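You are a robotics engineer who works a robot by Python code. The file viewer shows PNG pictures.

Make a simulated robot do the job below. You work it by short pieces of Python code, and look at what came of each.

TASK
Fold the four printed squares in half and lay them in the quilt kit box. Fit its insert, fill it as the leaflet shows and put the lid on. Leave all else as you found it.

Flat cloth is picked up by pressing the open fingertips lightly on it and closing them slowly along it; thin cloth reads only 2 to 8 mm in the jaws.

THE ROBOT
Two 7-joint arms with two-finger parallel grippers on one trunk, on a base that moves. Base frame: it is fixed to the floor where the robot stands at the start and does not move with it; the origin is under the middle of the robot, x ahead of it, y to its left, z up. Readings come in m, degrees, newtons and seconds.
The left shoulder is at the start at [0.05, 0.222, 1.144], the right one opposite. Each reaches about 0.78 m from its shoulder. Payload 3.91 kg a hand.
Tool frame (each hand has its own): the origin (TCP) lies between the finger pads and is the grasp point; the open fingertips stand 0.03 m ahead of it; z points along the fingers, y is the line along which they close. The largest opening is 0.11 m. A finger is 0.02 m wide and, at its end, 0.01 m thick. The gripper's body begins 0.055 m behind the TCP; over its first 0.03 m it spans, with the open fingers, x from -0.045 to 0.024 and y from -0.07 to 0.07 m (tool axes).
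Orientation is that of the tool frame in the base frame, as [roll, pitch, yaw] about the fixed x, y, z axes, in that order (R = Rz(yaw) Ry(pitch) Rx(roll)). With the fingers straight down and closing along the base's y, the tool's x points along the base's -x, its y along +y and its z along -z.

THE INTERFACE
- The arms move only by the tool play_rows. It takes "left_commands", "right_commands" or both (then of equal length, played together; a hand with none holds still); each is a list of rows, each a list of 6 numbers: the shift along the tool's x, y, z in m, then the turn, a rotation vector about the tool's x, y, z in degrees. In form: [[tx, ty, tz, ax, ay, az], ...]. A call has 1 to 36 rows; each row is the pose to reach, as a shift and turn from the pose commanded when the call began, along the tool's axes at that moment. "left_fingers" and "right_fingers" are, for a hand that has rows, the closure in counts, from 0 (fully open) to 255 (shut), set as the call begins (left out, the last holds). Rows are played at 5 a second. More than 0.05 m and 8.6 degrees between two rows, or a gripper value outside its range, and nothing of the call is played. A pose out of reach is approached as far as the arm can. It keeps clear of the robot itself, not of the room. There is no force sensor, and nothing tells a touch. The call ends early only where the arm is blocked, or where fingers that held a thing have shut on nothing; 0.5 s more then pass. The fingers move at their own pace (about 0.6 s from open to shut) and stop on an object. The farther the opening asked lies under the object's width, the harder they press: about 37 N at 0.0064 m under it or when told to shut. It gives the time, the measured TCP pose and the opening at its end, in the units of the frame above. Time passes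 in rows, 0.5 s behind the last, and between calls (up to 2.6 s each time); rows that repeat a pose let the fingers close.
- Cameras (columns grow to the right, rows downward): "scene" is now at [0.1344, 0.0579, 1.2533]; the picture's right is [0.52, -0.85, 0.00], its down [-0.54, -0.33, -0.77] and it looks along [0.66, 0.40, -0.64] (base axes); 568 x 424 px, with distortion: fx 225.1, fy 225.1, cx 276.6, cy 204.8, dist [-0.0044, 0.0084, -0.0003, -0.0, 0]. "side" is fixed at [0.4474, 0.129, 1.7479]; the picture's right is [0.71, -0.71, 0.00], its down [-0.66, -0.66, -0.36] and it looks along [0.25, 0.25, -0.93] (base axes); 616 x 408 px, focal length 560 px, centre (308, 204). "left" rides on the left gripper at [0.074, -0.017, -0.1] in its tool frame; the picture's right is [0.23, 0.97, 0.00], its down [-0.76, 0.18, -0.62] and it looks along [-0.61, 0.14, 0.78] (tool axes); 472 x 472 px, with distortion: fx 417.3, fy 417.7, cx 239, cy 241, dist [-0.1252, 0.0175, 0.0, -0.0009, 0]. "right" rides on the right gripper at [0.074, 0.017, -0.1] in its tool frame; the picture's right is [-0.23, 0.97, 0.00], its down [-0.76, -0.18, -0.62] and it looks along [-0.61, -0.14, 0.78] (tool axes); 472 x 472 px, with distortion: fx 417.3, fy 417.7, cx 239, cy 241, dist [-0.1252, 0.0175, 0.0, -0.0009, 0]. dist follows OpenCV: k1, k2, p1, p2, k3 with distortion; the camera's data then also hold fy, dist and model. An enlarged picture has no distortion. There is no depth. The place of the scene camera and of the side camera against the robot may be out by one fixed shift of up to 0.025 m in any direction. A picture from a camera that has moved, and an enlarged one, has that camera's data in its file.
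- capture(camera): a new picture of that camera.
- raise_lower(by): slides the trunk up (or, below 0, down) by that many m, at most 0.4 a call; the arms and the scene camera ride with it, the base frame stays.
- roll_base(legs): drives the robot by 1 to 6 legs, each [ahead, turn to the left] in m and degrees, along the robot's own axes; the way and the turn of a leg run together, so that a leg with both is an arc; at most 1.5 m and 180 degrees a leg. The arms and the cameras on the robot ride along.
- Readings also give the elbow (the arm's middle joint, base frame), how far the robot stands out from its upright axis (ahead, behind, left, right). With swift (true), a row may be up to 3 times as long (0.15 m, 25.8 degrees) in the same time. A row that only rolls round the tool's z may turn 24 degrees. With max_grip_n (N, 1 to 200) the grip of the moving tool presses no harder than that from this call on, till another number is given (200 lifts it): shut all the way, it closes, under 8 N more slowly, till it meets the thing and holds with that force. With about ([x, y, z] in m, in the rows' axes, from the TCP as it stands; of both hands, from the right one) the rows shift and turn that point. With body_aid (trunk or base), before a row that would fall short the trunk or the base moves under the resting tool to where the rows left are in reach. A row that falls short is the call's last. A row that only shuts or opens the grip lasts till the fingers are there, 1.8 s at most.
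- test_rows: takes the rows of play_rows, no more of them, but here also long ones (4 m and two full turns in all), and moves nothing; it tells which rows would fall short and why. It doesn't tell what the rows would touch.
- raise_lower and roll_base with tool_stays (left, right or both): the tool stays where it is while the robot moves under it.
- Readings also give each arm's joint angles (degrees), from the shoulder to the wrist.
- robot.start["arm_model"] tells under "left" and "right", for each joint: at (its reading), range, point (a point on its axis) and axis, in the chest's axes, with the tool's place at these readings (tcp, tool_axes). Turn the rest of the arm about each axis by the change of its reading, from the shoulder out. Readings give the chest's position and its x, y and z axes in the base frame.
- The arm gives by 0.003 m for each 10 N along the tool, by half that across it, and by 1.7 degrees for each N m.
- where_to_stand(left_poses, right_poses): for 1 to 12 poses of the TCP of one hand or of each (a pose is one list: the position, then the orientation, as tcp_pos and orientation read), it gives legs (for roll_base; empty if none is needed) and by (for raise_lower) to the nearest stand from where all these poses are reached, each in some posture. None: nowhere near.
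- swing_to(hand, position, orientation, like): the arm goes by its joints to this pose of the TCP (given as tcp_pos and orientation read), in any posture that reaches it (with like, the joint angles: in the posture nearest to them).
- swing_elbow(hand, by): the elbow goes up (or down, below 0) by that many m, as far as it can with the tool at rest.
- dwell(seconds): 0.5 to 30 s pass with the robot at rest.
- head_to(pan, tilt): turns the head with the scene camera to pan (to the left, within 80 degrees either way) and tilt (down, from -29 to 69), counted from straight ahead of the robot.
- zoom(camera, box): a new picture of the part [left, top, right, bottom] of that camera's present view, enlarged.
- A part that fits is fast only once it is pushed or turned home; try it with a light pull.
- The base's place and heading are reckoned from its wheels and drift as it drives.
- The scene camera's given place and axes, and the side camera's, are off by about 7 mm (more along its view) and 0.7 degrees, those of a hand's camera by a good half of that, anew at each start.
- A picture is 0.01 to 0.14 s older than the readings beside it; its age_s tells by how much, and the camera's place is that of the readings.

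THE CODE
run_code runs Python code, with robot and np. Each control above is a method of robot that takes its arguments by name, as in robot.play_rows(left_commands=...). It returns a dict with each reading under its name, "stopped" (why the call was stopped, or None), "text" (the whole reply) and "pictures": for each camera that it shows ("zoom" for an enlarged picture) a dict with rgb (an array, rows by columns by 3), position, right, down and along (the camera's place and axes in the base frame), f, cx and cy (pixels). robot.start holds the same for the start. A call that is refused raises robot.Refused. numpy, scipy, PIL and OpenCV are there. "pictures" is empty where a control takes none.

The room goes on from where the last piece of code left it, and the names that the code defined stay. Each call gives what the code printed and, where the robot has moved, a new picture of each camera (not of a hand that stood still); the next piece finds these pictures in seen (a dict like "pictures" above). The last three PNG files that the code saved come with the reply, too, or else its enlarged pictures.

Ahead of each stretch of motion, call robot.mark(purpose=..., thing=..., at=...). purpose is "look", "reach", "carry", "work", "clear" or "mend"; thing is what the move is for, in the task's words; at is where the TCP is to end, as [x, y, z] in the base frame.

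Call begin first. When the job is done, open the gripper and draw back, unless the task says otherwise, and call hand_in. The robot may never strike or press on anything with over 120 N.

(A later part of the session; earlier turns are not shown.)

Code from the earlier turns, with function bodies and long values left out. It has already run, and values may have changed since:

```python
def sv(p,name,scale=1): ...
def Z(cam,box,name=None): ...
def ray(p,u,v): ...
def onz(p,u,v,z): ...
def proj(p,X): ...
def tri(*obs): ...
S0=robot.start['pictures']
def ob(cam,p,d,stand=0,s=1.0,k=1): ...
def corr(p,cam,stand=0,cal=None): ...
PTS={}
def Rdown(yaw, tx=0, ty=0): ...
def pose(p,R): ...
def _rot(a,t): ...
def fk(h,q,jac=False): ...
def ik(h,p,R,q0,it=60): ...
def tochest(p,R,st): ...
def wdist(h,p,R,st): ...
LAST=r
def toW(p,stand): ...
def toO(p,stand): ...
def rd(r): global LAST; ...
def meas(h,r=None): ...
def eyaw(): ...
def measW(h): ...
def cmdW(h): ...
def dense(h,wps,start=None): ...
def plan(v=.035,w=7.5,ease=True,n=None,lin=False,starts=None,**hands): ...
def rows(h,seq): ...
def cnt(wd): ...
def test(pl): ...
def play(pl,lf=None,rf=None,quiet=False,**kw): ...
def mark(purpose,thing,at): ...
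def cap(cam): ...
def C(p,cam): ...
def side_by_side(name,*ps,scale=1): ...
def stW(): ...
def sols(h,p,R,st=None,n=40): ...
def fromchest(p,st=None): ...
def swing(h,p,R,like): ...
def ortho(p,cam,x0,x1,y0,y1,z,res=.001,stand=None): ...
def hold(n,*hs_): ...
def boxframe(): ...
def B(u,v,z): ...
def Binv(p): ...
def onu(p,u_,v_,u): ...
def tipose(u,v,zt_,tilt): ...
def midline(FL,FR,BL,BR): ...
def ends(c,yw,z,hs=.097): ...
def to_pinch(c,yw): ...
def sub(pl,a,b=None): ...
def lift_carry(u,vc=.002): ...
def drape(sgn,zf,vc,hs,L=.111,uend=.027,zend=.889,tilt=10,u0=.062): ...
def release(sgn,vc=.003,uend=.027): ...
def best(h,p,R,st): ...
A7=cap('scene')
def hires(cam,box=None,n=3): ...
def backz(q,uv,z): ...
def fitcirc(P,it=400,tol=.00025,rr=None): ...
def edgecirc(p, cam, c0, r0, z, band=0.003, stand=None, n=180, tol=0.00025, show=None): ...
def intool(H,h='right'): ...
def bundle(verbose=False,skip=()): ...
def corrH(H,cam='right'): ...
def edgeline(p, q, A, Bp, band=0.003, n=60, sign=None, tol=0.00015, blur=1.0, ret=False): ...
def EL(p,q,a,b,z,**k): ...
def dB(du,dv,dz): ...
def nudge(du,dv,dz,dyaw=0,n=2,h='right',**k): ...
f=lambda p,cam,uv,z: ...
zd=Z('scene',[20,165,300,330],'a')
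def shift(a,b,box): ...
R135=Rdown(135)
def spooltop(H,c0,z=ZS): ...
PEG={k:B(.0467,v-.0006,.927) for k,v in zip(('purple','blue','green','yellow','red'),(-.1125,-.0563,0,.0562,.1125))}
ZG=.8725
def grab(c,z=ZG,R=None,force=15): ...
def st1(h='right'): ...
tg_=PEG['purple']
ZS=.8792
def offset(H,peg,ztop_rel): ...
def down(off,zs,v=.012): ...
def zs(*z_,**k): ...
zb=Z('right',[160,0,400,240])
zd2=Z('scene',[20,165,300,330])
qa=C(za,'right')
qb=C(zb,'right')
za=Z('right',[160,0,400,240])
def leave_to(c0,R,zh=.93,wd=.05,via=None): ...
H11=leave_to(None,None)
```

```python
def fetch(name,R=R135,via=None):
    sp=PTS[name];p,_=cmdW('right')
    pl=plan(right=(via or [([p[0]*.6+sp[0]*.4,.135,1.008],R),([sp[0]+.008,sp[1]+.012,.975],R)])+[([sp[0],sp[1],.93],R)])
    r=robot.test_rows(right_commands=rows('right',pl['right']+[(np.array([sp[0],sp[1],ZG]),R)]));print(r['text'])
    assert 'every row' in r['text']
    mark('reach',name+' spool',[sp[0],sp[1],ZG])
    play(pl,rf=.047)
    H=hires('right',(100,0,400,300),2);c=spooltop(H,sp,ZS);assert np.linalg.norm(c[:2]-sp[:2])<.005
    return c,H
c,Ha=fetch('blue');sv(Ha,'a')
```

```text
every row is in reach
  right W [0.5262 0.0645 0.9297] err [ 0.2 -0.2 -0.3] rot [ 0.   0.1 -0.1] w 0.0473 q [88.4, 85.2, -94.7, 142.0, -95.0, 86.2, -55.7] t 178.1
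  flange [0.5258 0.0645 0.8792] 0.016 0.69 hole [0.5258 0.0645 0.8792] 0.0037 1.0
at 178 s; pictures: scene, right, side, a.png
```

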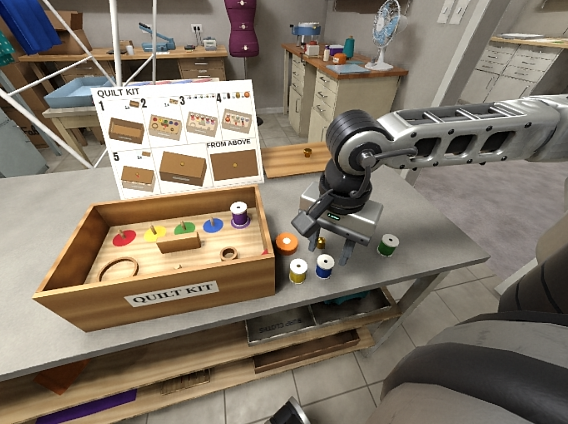

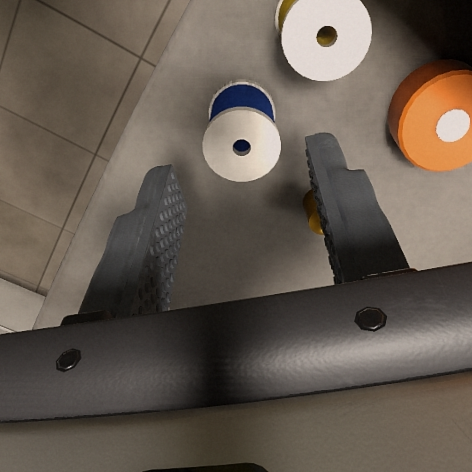

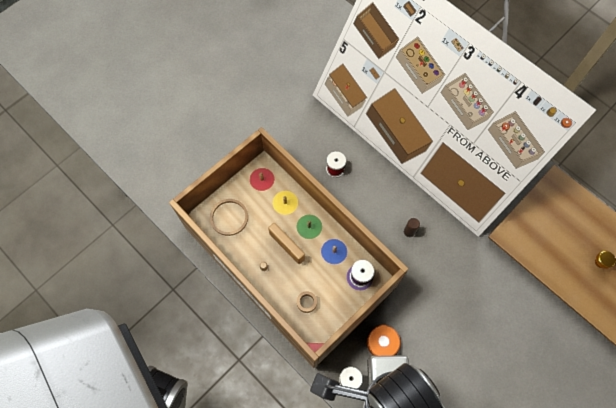

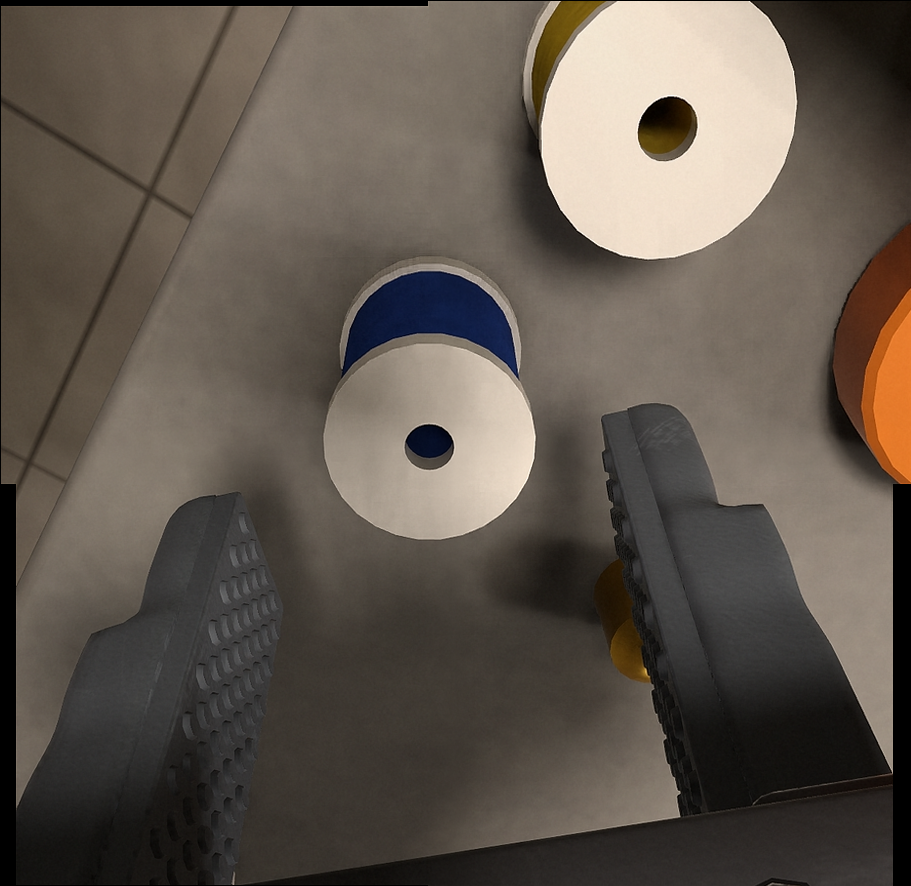

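```python
print(spooltop(Ha,PTS['yellow'],ZS))
def carry(name,c,R=R135,via=None):
    t=PEG[name]
    pl=plan(right=[[c[0],c[1],.905]]+(via or [([c[0]+.03,c[1]+.025,.998],R),([t[0]-.015,t[1]-.045,1.012],R)])+[([t[0],t[1],.995],R)]);test(pl)
    mark('carry',name+' spool',[t[0],t[1],.9355])
    play(pl)
    H=hires('right',(100,0,400,300),2);sv(H,'a');return offset(H,t,ZS-ZG)
grab(c)
off=carry('blue',c)
```

```text
flange [0.5279 0.1175 0.8792] 0.016 0.81 hole [0.5279 0.1175 0.8792] 0.0037 1.0
[0.5279 0.1175 0.8792]
  right W [0.5254 0.0642 0.8723] err [-0.4 -0.3 -0.2] rot [ 0.   0.1 -0. ] w 0.0307 q [79.5, 83.1, -100.4, 139.4, -106.8, 77.6, -54.3] t 181.3
every row is in reach
  right W [0.6448 0.2657 0.9945] err [ 0.2  0.1 -0.5] rot [ 0. -0. -0.] w 0.0307 q [96.5, 37.5, -91.0, 98.2, -84.4, 92.2, -51.8] t 184.1
  flange [0.6453 0.2653 1.0012] 0.0161 0.49 hole [0.6453 0.2653 1.0012] 0.0038 1.0
  disc [0.645  0.2649 0.903 ] 0.0205 0.92
  bottom [0.645  0.2659 0.9622] 0.016 0.62
  spool-tcp [ 0.0005 -0.0004] peg-spool [-0.0003 -0.0004]
at 184 s; pictures: scene, right, side, a.png
```

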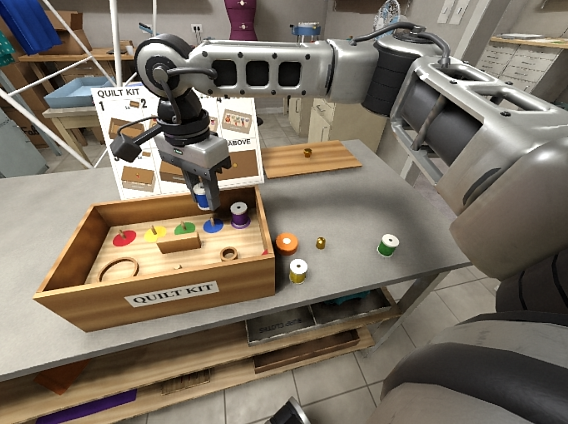

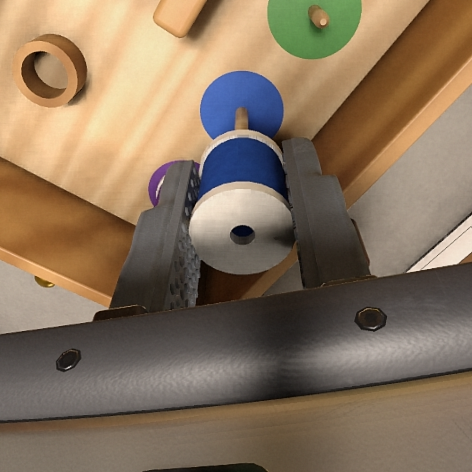

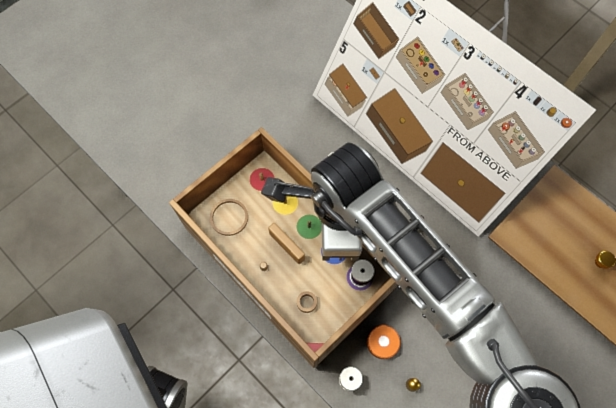

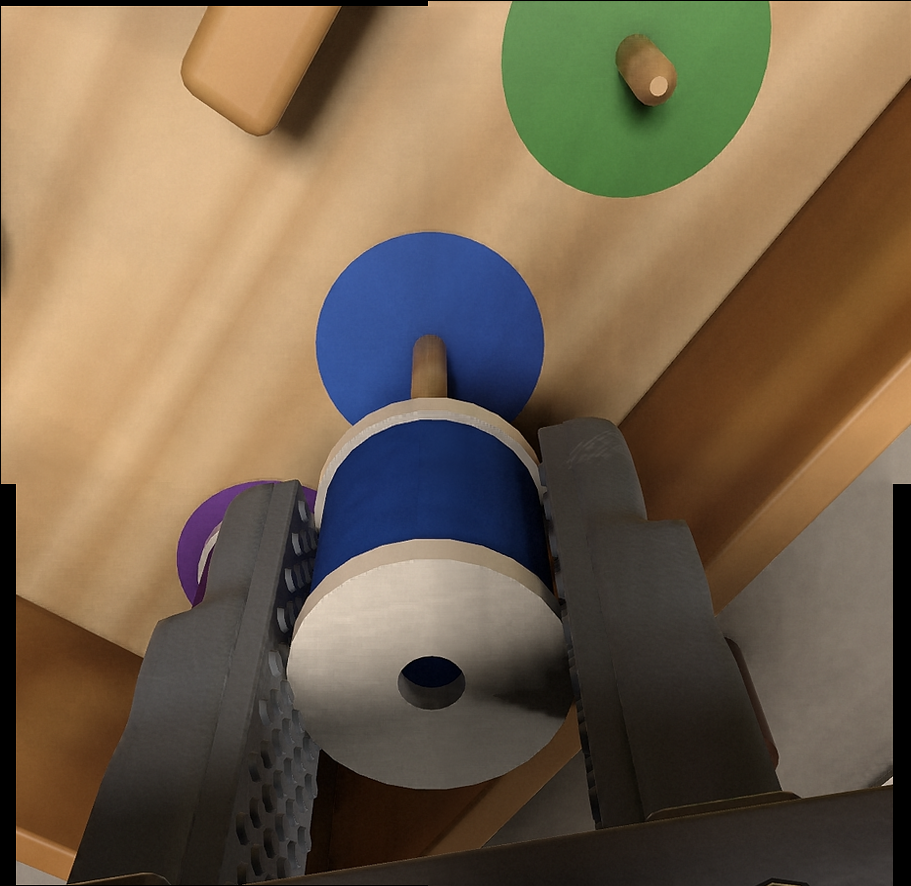

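```python
def seat(name,off):
    t=PEG[name];z0=Z('right',[170,110,310,280])
    down(off,[.964,.960,.956,.952])
    e=(measW('right')[0]-cmdW('right')[0])[2];z1=Z('right',[170,110,310,280]);s=shift(z0,z1,(170,300,300,400));print('  slip',s)
    assert e<.0012 and np.abs(s).max()<3
    zs(.946,.940,.9355,.9315)
    z1=Z('right',[170,110,310,280]);s=shift(z0,z1,(170,300,300,400));print('  slip',s)
    assert measW('right')[0][2]<.9368 and np.abs(s).max()<4
    mark('clear',name+' spool',[t[0],t[1],1.0])
    zs(.9355,rf=.040,quiet=True)
    H=leave_to(None,None);sv(H,'a');return H
H=seat('blue',off+[0,-.0001])
```

```text
right W [0.6442 0.2651 0.9519] err [-0.1  0.  -0.1] rot [ 0.   0.1 -0. ] w 0.0307 q [92.1, 37.9, -93.2, 99.0, -88.6, 87.8, -51.5] t 186.1
  slip [ 0.14 -0.07]
  right W [0.6441 0.265  0.9362] err [-0.2 -0.1  4.7] rot [-0.1  0.  -0. ] w 0.0307 q [90.4, 37.8, -93.9, 98.8, -90.2, 86.3, -51.5] t 187.3
  slip [-0.   -0.05]
at 189 s; pictures: scene, right, side, a.png
```

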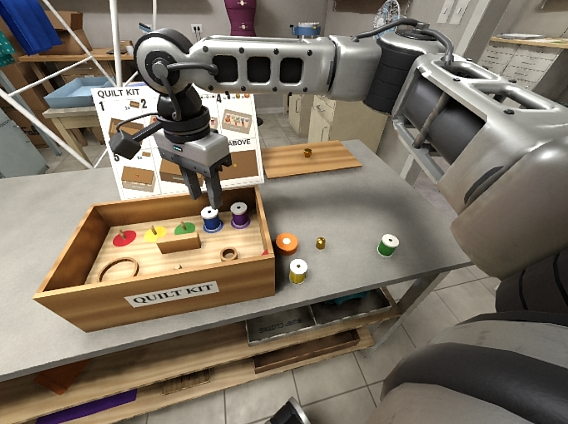

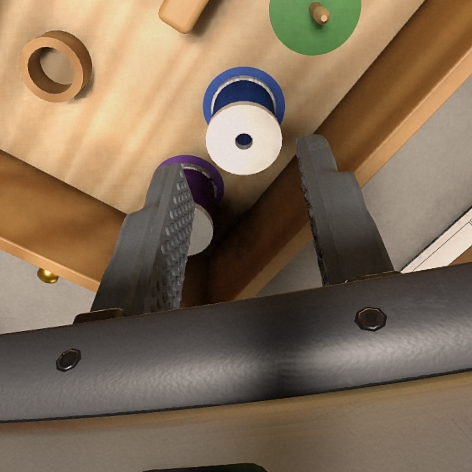

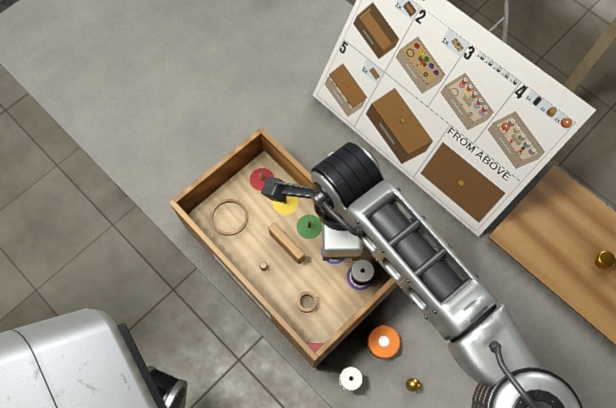

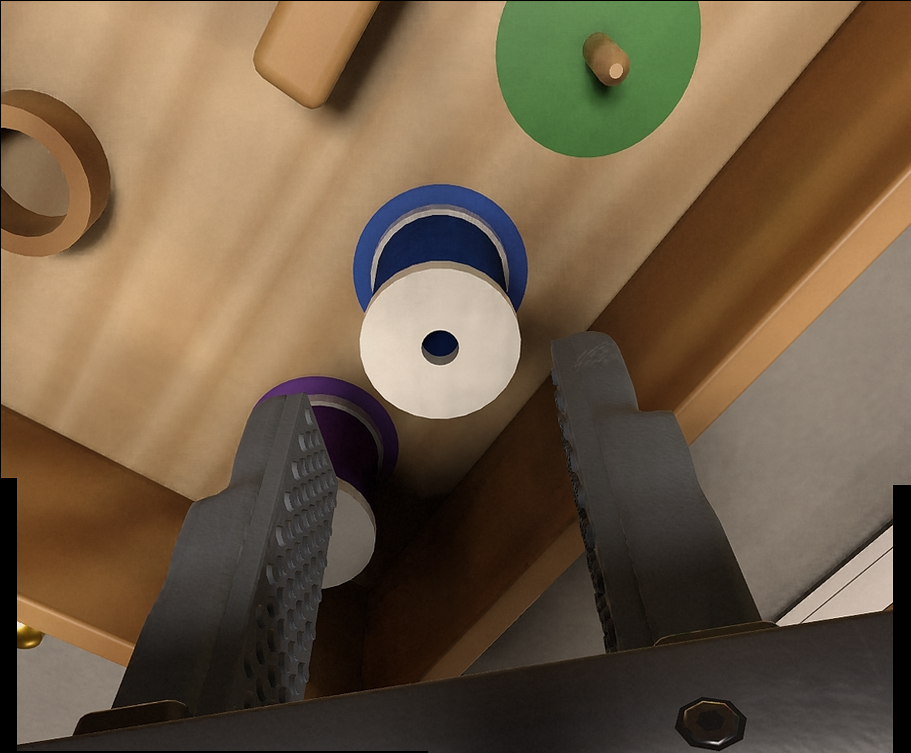

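```python
c,Ha=fetch('green',via=[([.605,.135,1.008],R135),([.553,-.06,.965],R135)])
grab(c)
off=carry('green',c,via=[([.575,.0,.985],R135),([.605,.13,1.01],R135),([.638,.28,1.008],R135)])
```

```text
every row is in reach
  right W [ 0.5431 -0.0878  0.9302] err [-0.2  0.   0.2] rot [-0.1  0.1 -0. ] w 0.0468 q [94.8, 114.6, -99.0, 131.7, -94.5, 87.8, -95.3] t 192.4
  flange [ 0.5428 -0.0869  0.8792] 0.0161 0.68 hole [ 0.5428 -0.0869  0.8792] 0.0037 1.0
  right W [ 0.5429 -0.0869  0.8724] err [ 0.1  0.  -0.1] rot [-0.1  0.  -0. ] w 0.0299 q [91.8, 112.2, -110.0, 129.4, -102.4, 76.4, -93.8] t 195.8
every row is in reach
  right W [0.6464 0.3225 0.995 ] err [-0.2  0.6  0. ] rot [-0.1  0.  -0. ] w 0.0299 q [96.8, 26.7, -91.9, 88.4, -84.0, 91.3, -51.0] t 199.4
  flange [0.6466 0.3222 1.0017] 0.0161 0.47 hole [0.6465 0.3222 1.0017] 0.0038 1.0
  disc [0.6466 0.3212 0.903 ] 0.0206 0.91
  bottom [0.646  0.3234 0.9627] 0.0155 0.45
  spool-tcp [ 0.0002 -0.0003] peg-spool [ 0.    -0.001]
at 199 s; pictures: scene, right, side, a.png
```

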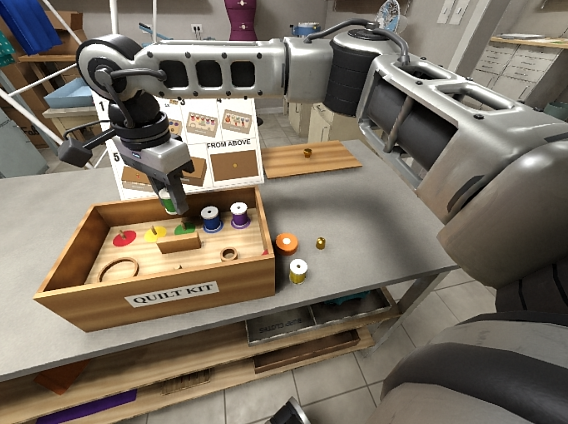

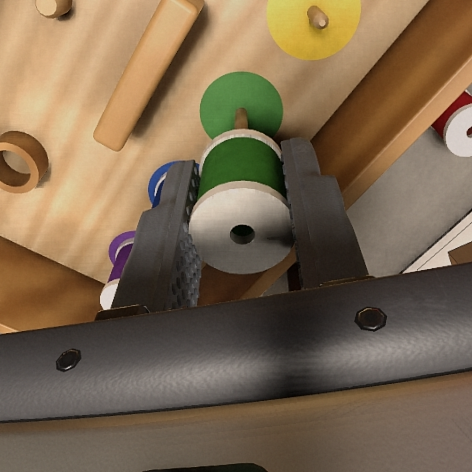

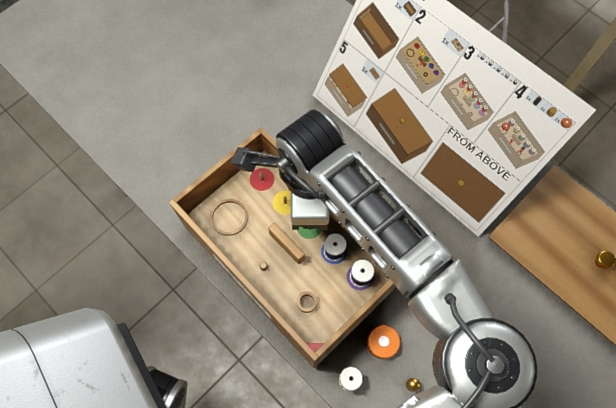

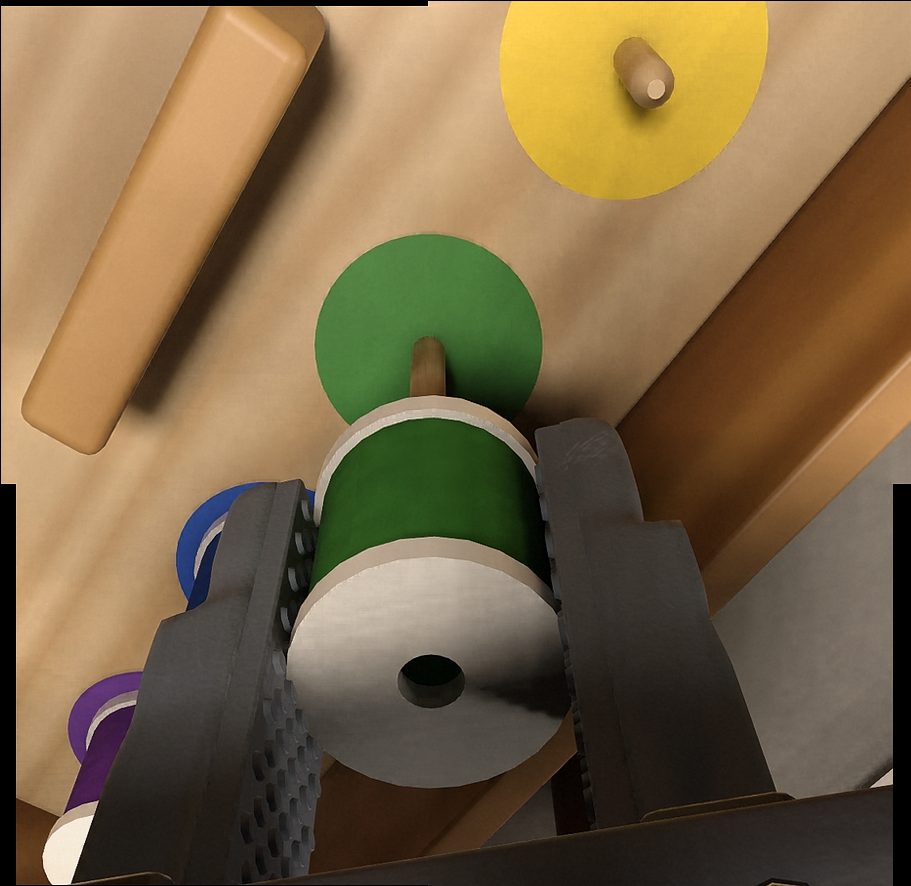

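```python
H=seat('green',off)
R88=Rdown(88)
c,Ha=fetch('yellow',R88,via=[([.59,.21,1.01],Rdown(110)),([.542,.122,1.003],R88),([.531,.1175,.965],R88)])
sv(Ha,'b');Z('scene',[220,150,380,300],'c')
```

```text
right W [0.6463 0.3209 0.9522] err [-0.2  0.1  0.2] rot [-0.1  0.  -0. ] w 0.0299 q [92.6, 27.2, -94.1, 89.2, -87.7, 87.1, -50.7] t 201.3
  slip [ 0.02 -0.19]
  right W [0.6463 0.3208 0.9362] err [-0.2 -0.   4.7] rot [-0.2  0.  -0. ] w 0.0299 q [91.0, 27.1, -94.8, 89.0, -89.1, 85.5, -50.7] t 202.4
  slip [ 0.04 -0.16]
every row is in reach
  right W [0.5277 0.1174 0.9298] err [-0.1 -0.2 -0.2] rot [0.2 0.2 0.1] w 0.0468 q [92.5, 71.4, -99.4, 139.2, -94.7, 84.6, 2.6] t 207.0
  flange [0.5282 0.1175 0.8792] 0.016 0.98 hole [0.5282 0.1175 0.8792] 0.0037 1.0
at 207 s; pictures: scene, right, side, a.png, b.png, c.png
```

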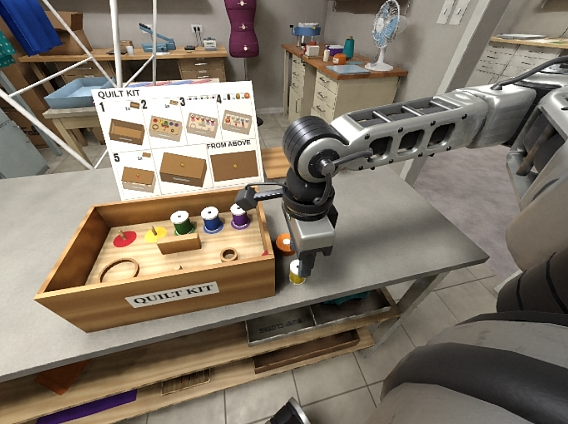

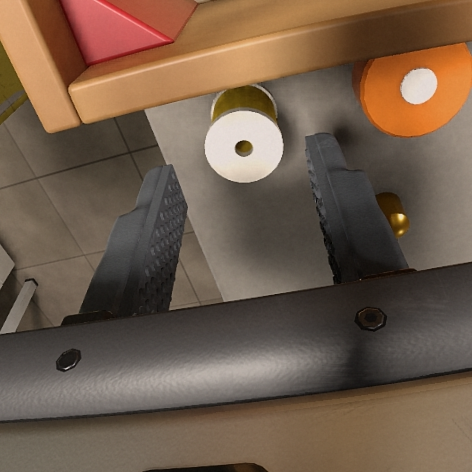

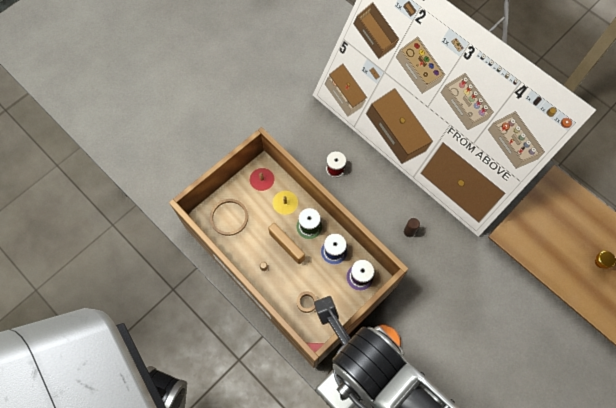

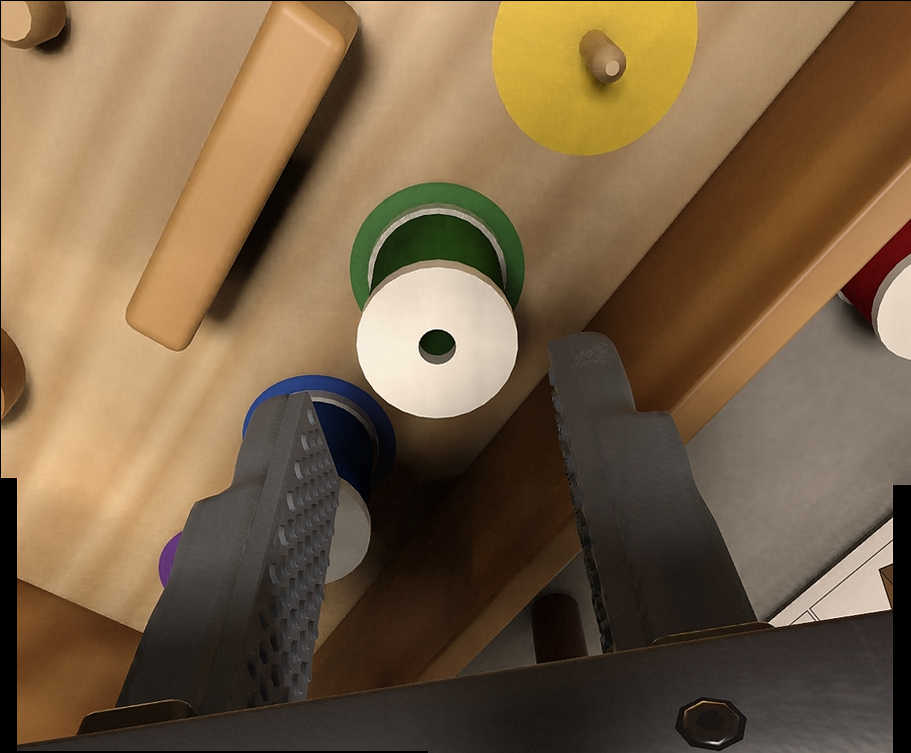

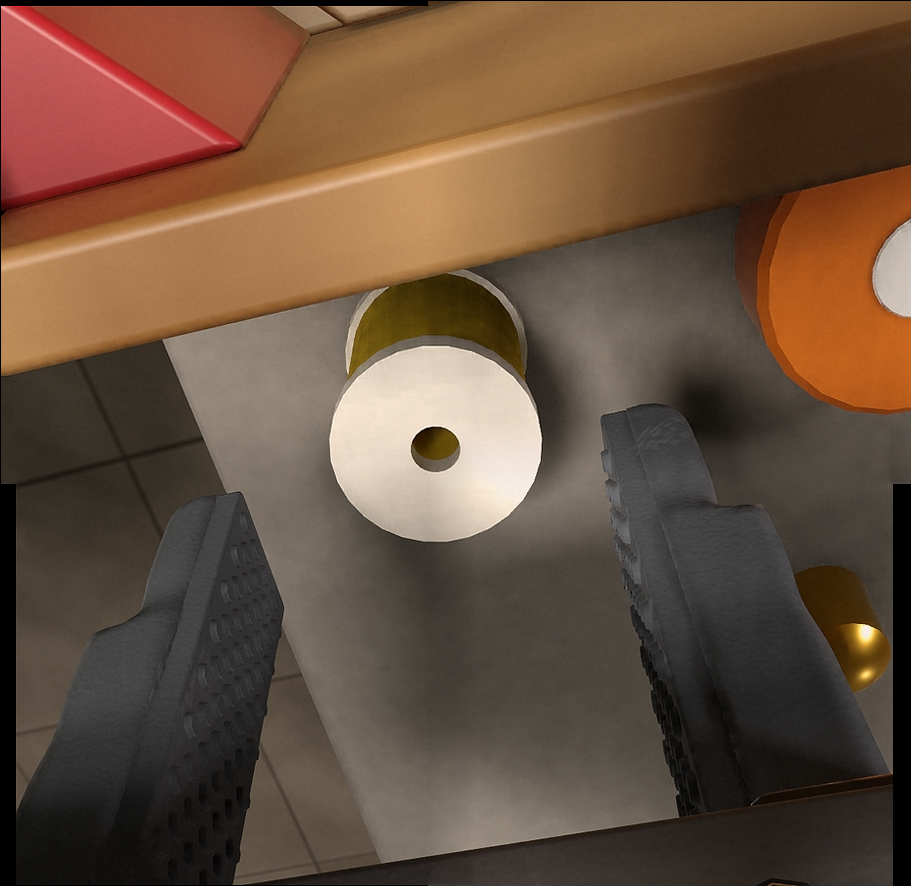

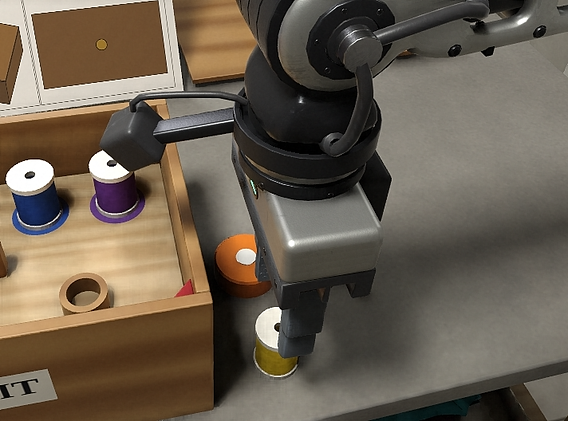

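```python
grab(c)
off=carry('yellow',c,via=[([.535,.119,.965],R88),([.552,.135,1.005],Rdown(92)),([.635,.33,1.01],Rdown(130))])
```

```text
right W [0.5281 0.117  0.8725] err [-0.1 -0.5  0. ] rot [0.1 0.2 0.1] w 0.0312 q [83.8, 69.6, -104.2, 136.4, -106.1, 77.8, 3.3] t 210.2
every row is in reach
  right W [0.6479 0.3781 0.9945] err [-0.5  0.1 -0.5] rot [ 0.1 -0.3 -0. ] w 0.0312 q [96.4, 15.6, -92.0, 76.0, -84.2, 91.5, -52.3] t 213.5
  flange [0.6482 0.3779 1.0012] 0.0161 0.56 hole [0.6481 0.3779 1.0012] 0.0038 0.94
  disc [0.6488 0.3761 0.903 ] 0.0206 0.88
  bottom [0.648  0.3784 0.9622] 0.0159 0.63
  spool-tcp [ 0.0003 -0.0002] peg-spool [ 0.0006 -0.0018]
at 213 s; pictures: scene, right, side, a.png
```

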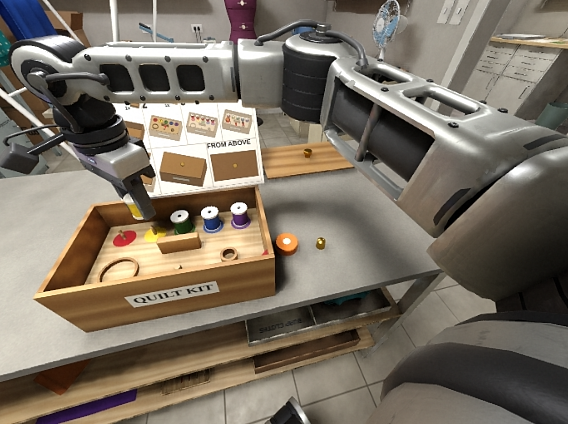

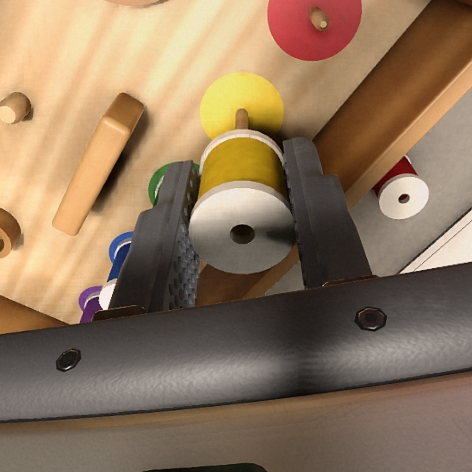

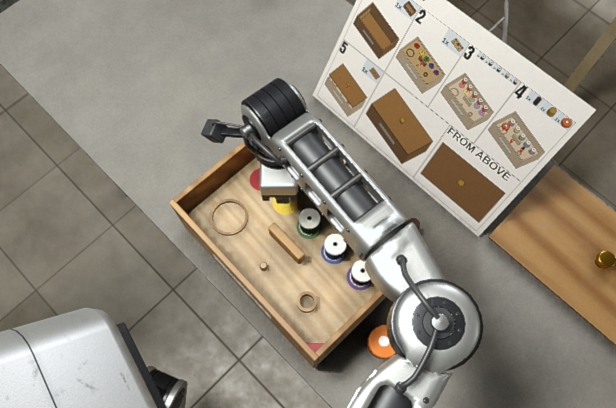

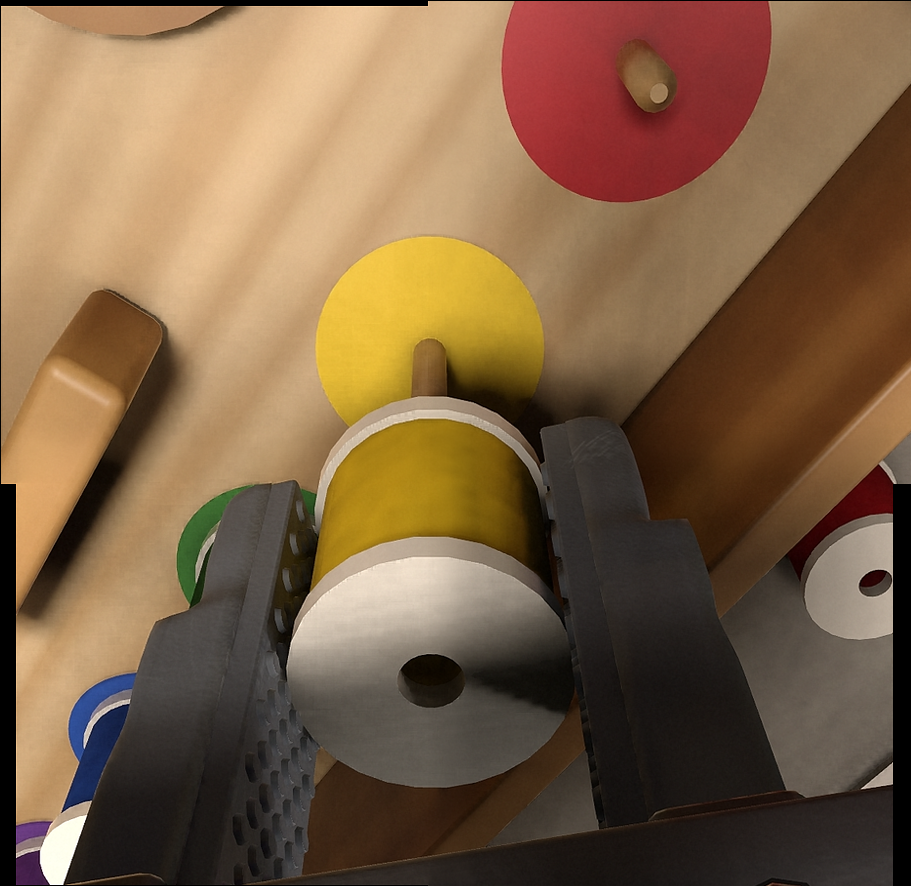

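```python
H=seat('yellow',np.array([.0003,-.0015]))
sp=PTS['red']
test(plan(right=[([.74,.379,1.005],R135),[sp[0],sp[1],.96],[sp[0],sp[1],ZG]]))
s=stW()
for hd in(33,37,41):
    st=(s[0],s[1],hd,s[3]);o={}
    for k,(p,R) in dict(red=([.77,.379,ZG],R135),redUp=([.765,.379,1.0],R135),thim=([.585,.052,.875],R135),thimUp=([.585,.06,.96],R135),tapeUp=([.607,.118,.96],R88),ringS=(B(-.04,-.085,.95),R135),
        knob=([.945,-.049,.885],Rdown(180,0,-20)),knobUp=([.92,-.04,1.0],Rdown(180,0,-20)),lidbox=(B(0,0,1.03),Rdown(178,0,-20))).items():
        b=best('right',p,R,st);o[k]=None if b is None else (int(b[1]),int(b[0][3]),int(b[0][6]))
    print(hd,o)
```

```text
right W [0.6486 0.3764 0.9519] err [-0.  -0.2 -0.1] rot [ 0.1 -0.3 -0. ] w 0.0312 q [92.4, 16.0, -94.1, 76.8, -87.2, 87.4, -52.0] t 215.4
  slip [-0.01 -0.49]
  right W [0.6487 0.3763 0.9365] err [ 0.1 -0.3  5. ] rot [-0.1 -0.2 -0. ] w 0.0312 q [90.8, 16.0, -94.8, 76.6, -88.4, 85.8, -52.1] t 216.4
  slip [-0.  -0.7]
every row is in reach
33 {'red': (36, 52, -72), 'redUp': (24, 56, -70), 'thim': (10, 133, -66), 'thimUp': (7, 136, -66), 'tapeUp': (13, 130, -10), 'ringS': (13, 130, -30), 'knob': None, 'knobUp': (9, 56, -162), 'lidbox': (21, 118, -67)}
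37 {'red': (37, 59, -69), 'redUp': (24, 63, -67), 'thim': (8, 135, -67), 'thimUp': (5, 138, -68), 'tapeUp': (10, 133, -11), 'ringS': (10, 133, -29), 'knob': (2, 43, -170), 'knobUp': (9, 59, -162), 'lidbox': (20, 121, -65)}
41 {'red': (38, 65, -66), 'redUp': (24, 69, -65), 'thim': (6, 137, -69), 'thimUp': (3, 140, -70), 'tapeUp': (7, 136, -12), 'ringS': (7, 136, -28), 'knob': (2, 47, -169), 'knobUp': (9, 62, -162), 'lidbox': (18, 125, -63)}
at 218 s; pictures: scene, right, side, a.png
```

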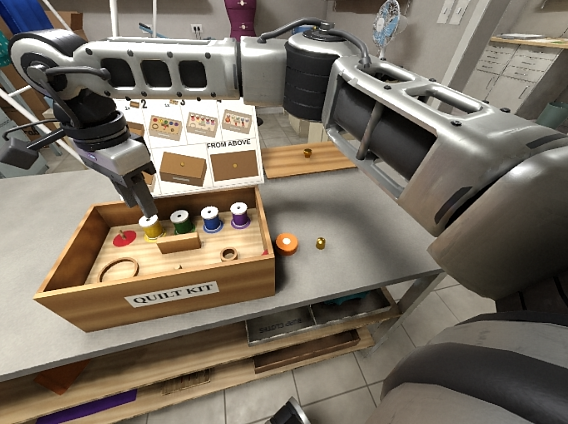

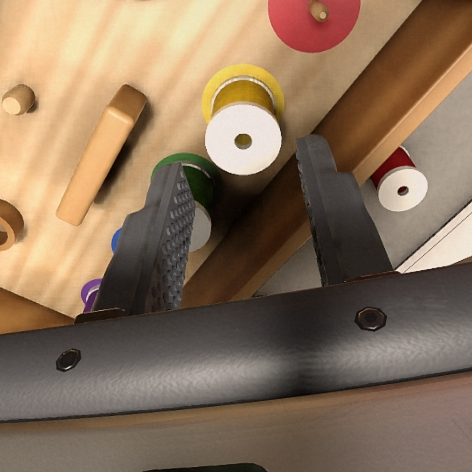

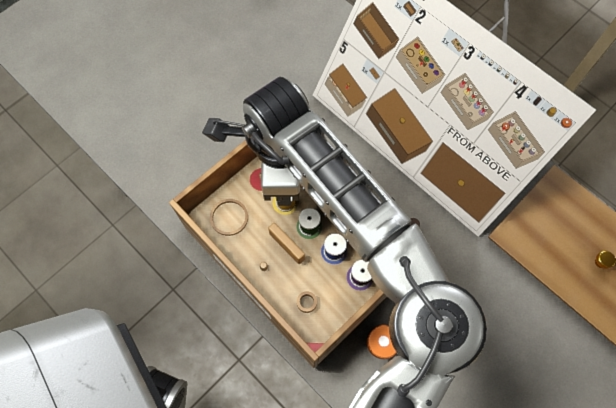

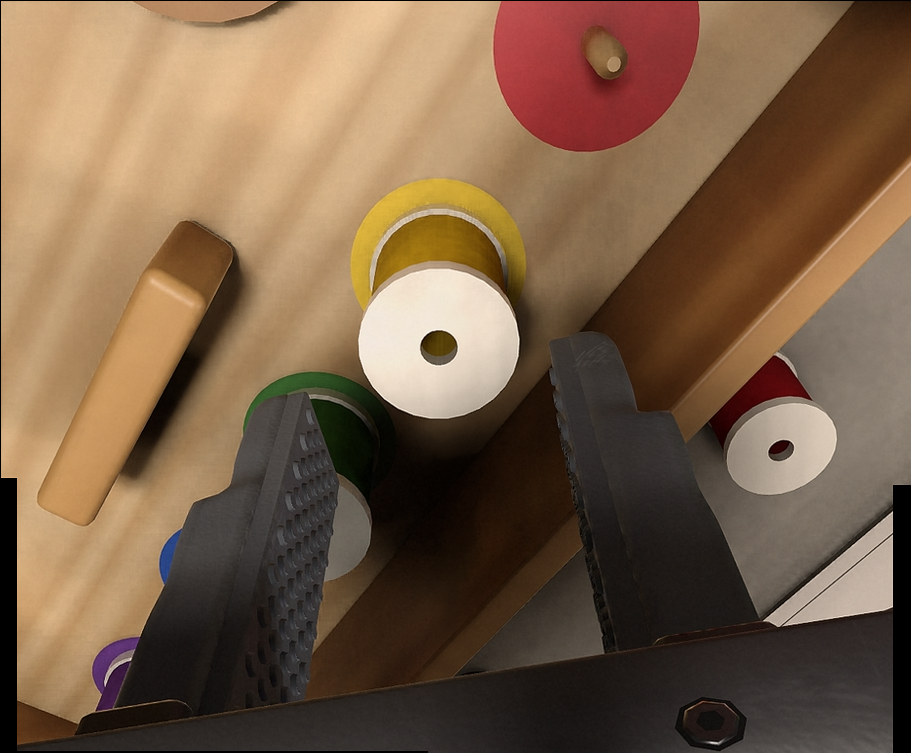

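```python
qs=corr(S0['side'],'side');q7_=corr(A7,'scene',2)
print('leaflet BL',onz(qs,313,96,.842),'BR',onz(qs,479,235,.842),'TR',tri((qs,595.5,110),(q7_,251,80)))
c,Ha=fetch('red',via=[([.72,.379,1.008],R135),([.767,.379,.985],R135)])
sv(Ha,'a');Z('side',[240,60,440,240],'b')
```

```text
leaflet BL [0.8487 0.5115 0.842 ] BR [0.8526 0.1216 0.842 ] TR (array([0.9905, 0.1216, 1.0877]), [0.0001, 0.0001])
every row is in reach
  right W [0.7697 0.3785 0.93  ] err [ 0.1 -0.6  0. ] rot [-0.  -0.2 -0. ] w 0.0473 q [88.3, -0.2, -93.6, 26.7, -87.7, 87.0, -85.7] t 220.0
  flange [0.77   0.3771 0.8792] 0.016 0.74 hole [0.77   0.3771 0.8792] 0.0037 1.0
at 220 s; pictures: scene, right, side, a.png, b.png
```

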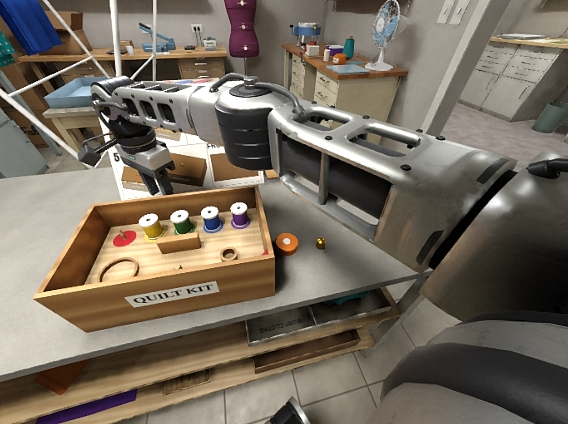

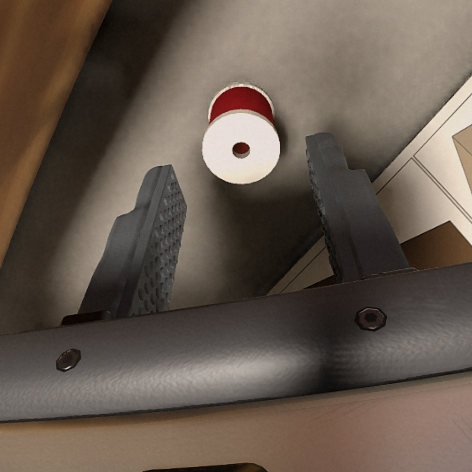

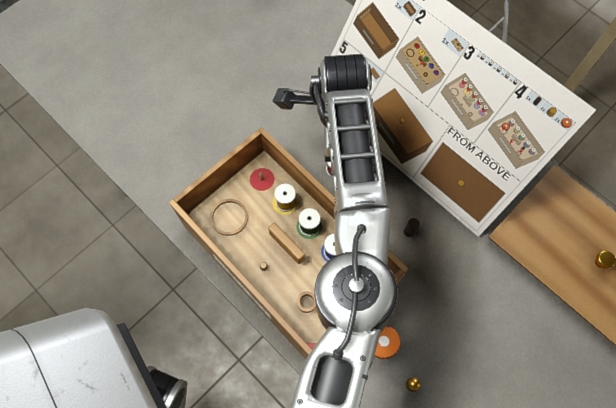

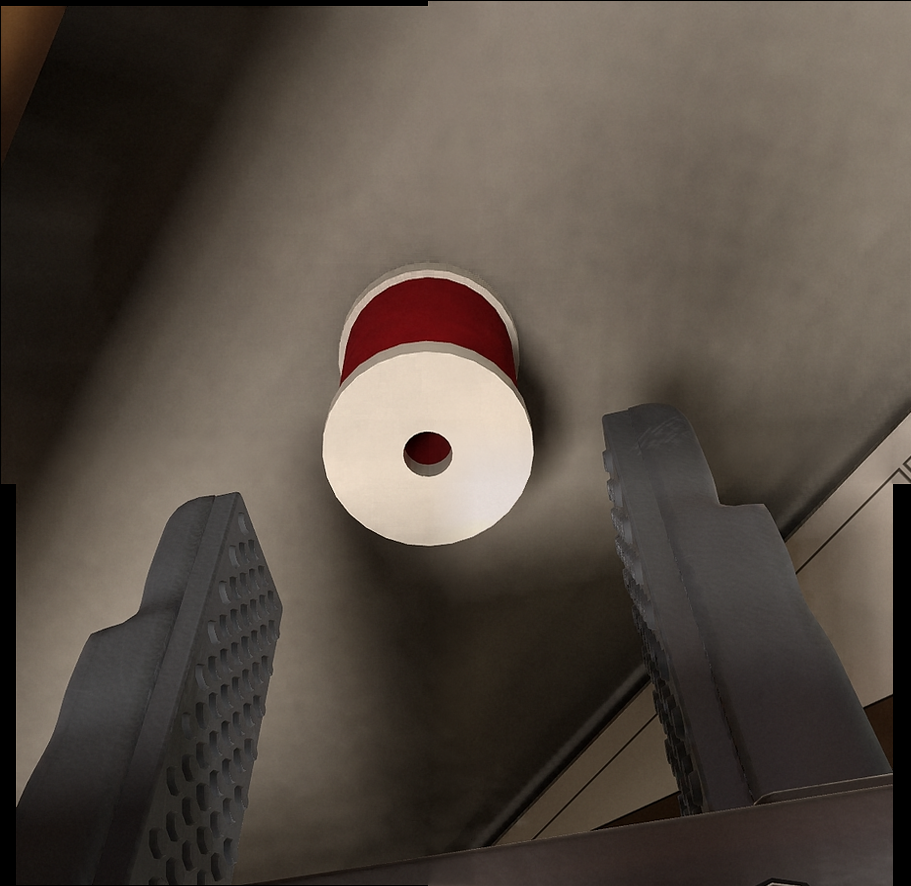

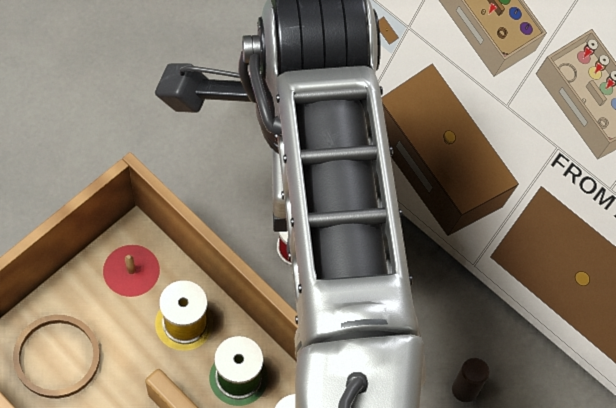

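```python
print(LAST['right_elbow'])
PEG['red']=PEG['red']+[.0003,-.0018,0]
grab(c)
off=carry('red',c,via=[([.768,.378,.975],R135),([.745,.388,1.012],R135),([.672,.423,1.012],R135)])
```

```text
[0.559, 0.182, 1.135]
  right W [0.7695 0.377  0.8729] err [-0.5 -0.1  0.4] rot [-0.  -0.2 -0.1] w 0.0294 q [82.6, -2.7, -94.7, 21.1, -88.8, 81.6, -88.6] t 223.4
every row is in reach
  right W [0.6503 0.4323 0.9955] err [-0.3 -0.2  0.5] rot [ 0.1 -0.  -0. ] w 0.0294 q [95.4, 3.9, -90.9, 60.0, -85.0, 92.3, -56.4] t 225.7
  flange [0.6501 0.4326 1.0022] 0.016 0.48 hole [0.6502 0.4326 1.0022] 0.0037 0.91
  disc [0.6503 0.4327 0.903 ] 0.0206 0.91
  bottom [0.6492 0.4334 0.9632] 0.0154 0.49
  spool-tcp [-0.0001  0.0002] peg-spool [0.0001 0.0001]
at 226 s; pictures: scene, right, side, a.png
```

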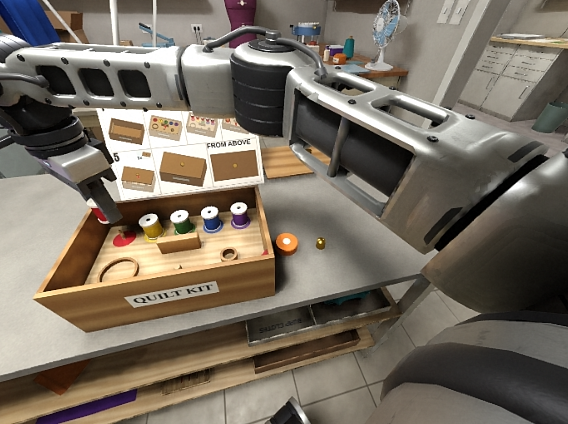

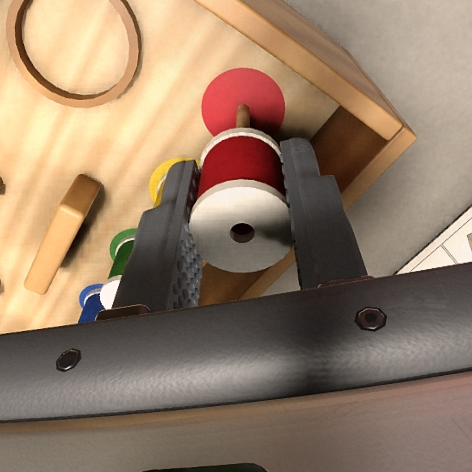

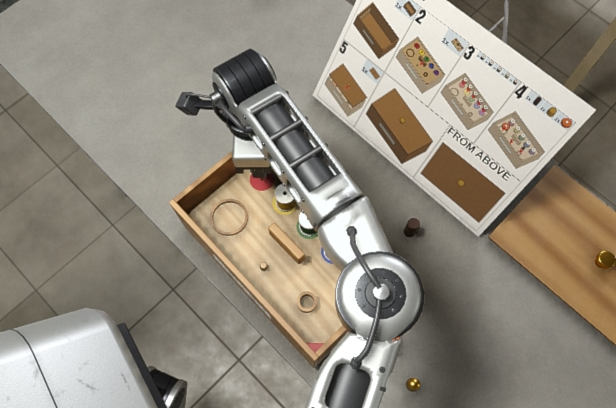

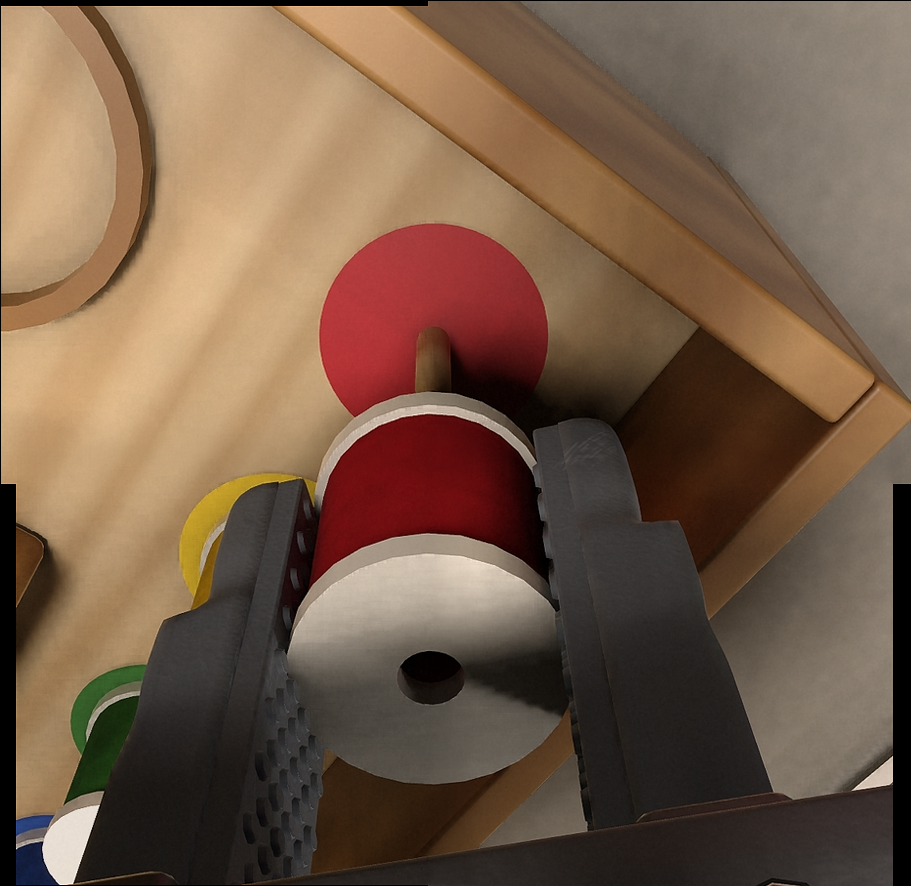

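```python
def seat(name,off):
    t=PEG[name];z0=Z('right',[170,110,310,280])
    down(off,[.964,.960,.956,.952])
    e=(measW('right')[0]-cmdW('right')[0])[2];z1=Z('right',[170,110,310,280]);s=shift(z0,z1,(170,300,300,400));print('  slip',s)
    assert e<.0012 and np.abs(s).max()<3
    zs(.946,.940,.936,.932)
    z1=Z('right',[170,110,310,280]);s=shift(z0,z1,(170,300,300,400));print('  slip',s)
    assert measW('right')[0][2]<.9376 and np.abs(s).max()<4
    mark('clear',name+' spool',[t[0],t[1],1.0])
    zs(.936,rf=.040,quiet=True)
    H=leave_to(None,None);sv(H,'a');return H
HR=seat('red',np.array([.0002,-.0001]))
nd=PTS['needle']
pl=plan(right=[[.72,.31,1.01],[nd[0]-.004,nd[1]+.004,.99],[nd[0],nd[1],.935]]);test(pl)
mark('reach','needle case',[nd[0],nd[1],.888])
play(pl,rf=.038)
HN=hires('right',(100,0,400,300),2);sv(HN,'b')
```

```text
right W [0.6507 0.4324 0.9519] err [-0.1  0.  -0.1] rot [ 0.1 -0.  -0. ] w 0.0294 q [92.3, 4.0, -94.5, 60.6, -85.8, 87.4, -56.2] t 227.8
  slip [-0.08 -0.34]
  right W [0.6507 0.4323 0.9367] err [-0.1 -0.1  4.7] rot [-0.1 -0.1 -0. ] w 0.0294 q [90.8, 3.9, -95.3, 60.4, -86.8, 85.9, -56.2] t 228.8
  slip [-0.2  -0.77]
every row is in reach
  right W [0.7755 0.21   0.9351] err [0.4 0.2 0.1] rot [-0.  -0.1 -0. ] w 0.0374 q [89.9, 36.8, -93.6, 69.2, -88.8, 86.6, -80.2] t 233.4
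at 233 s; pictures: scene, right, side, a.png, b.png
```

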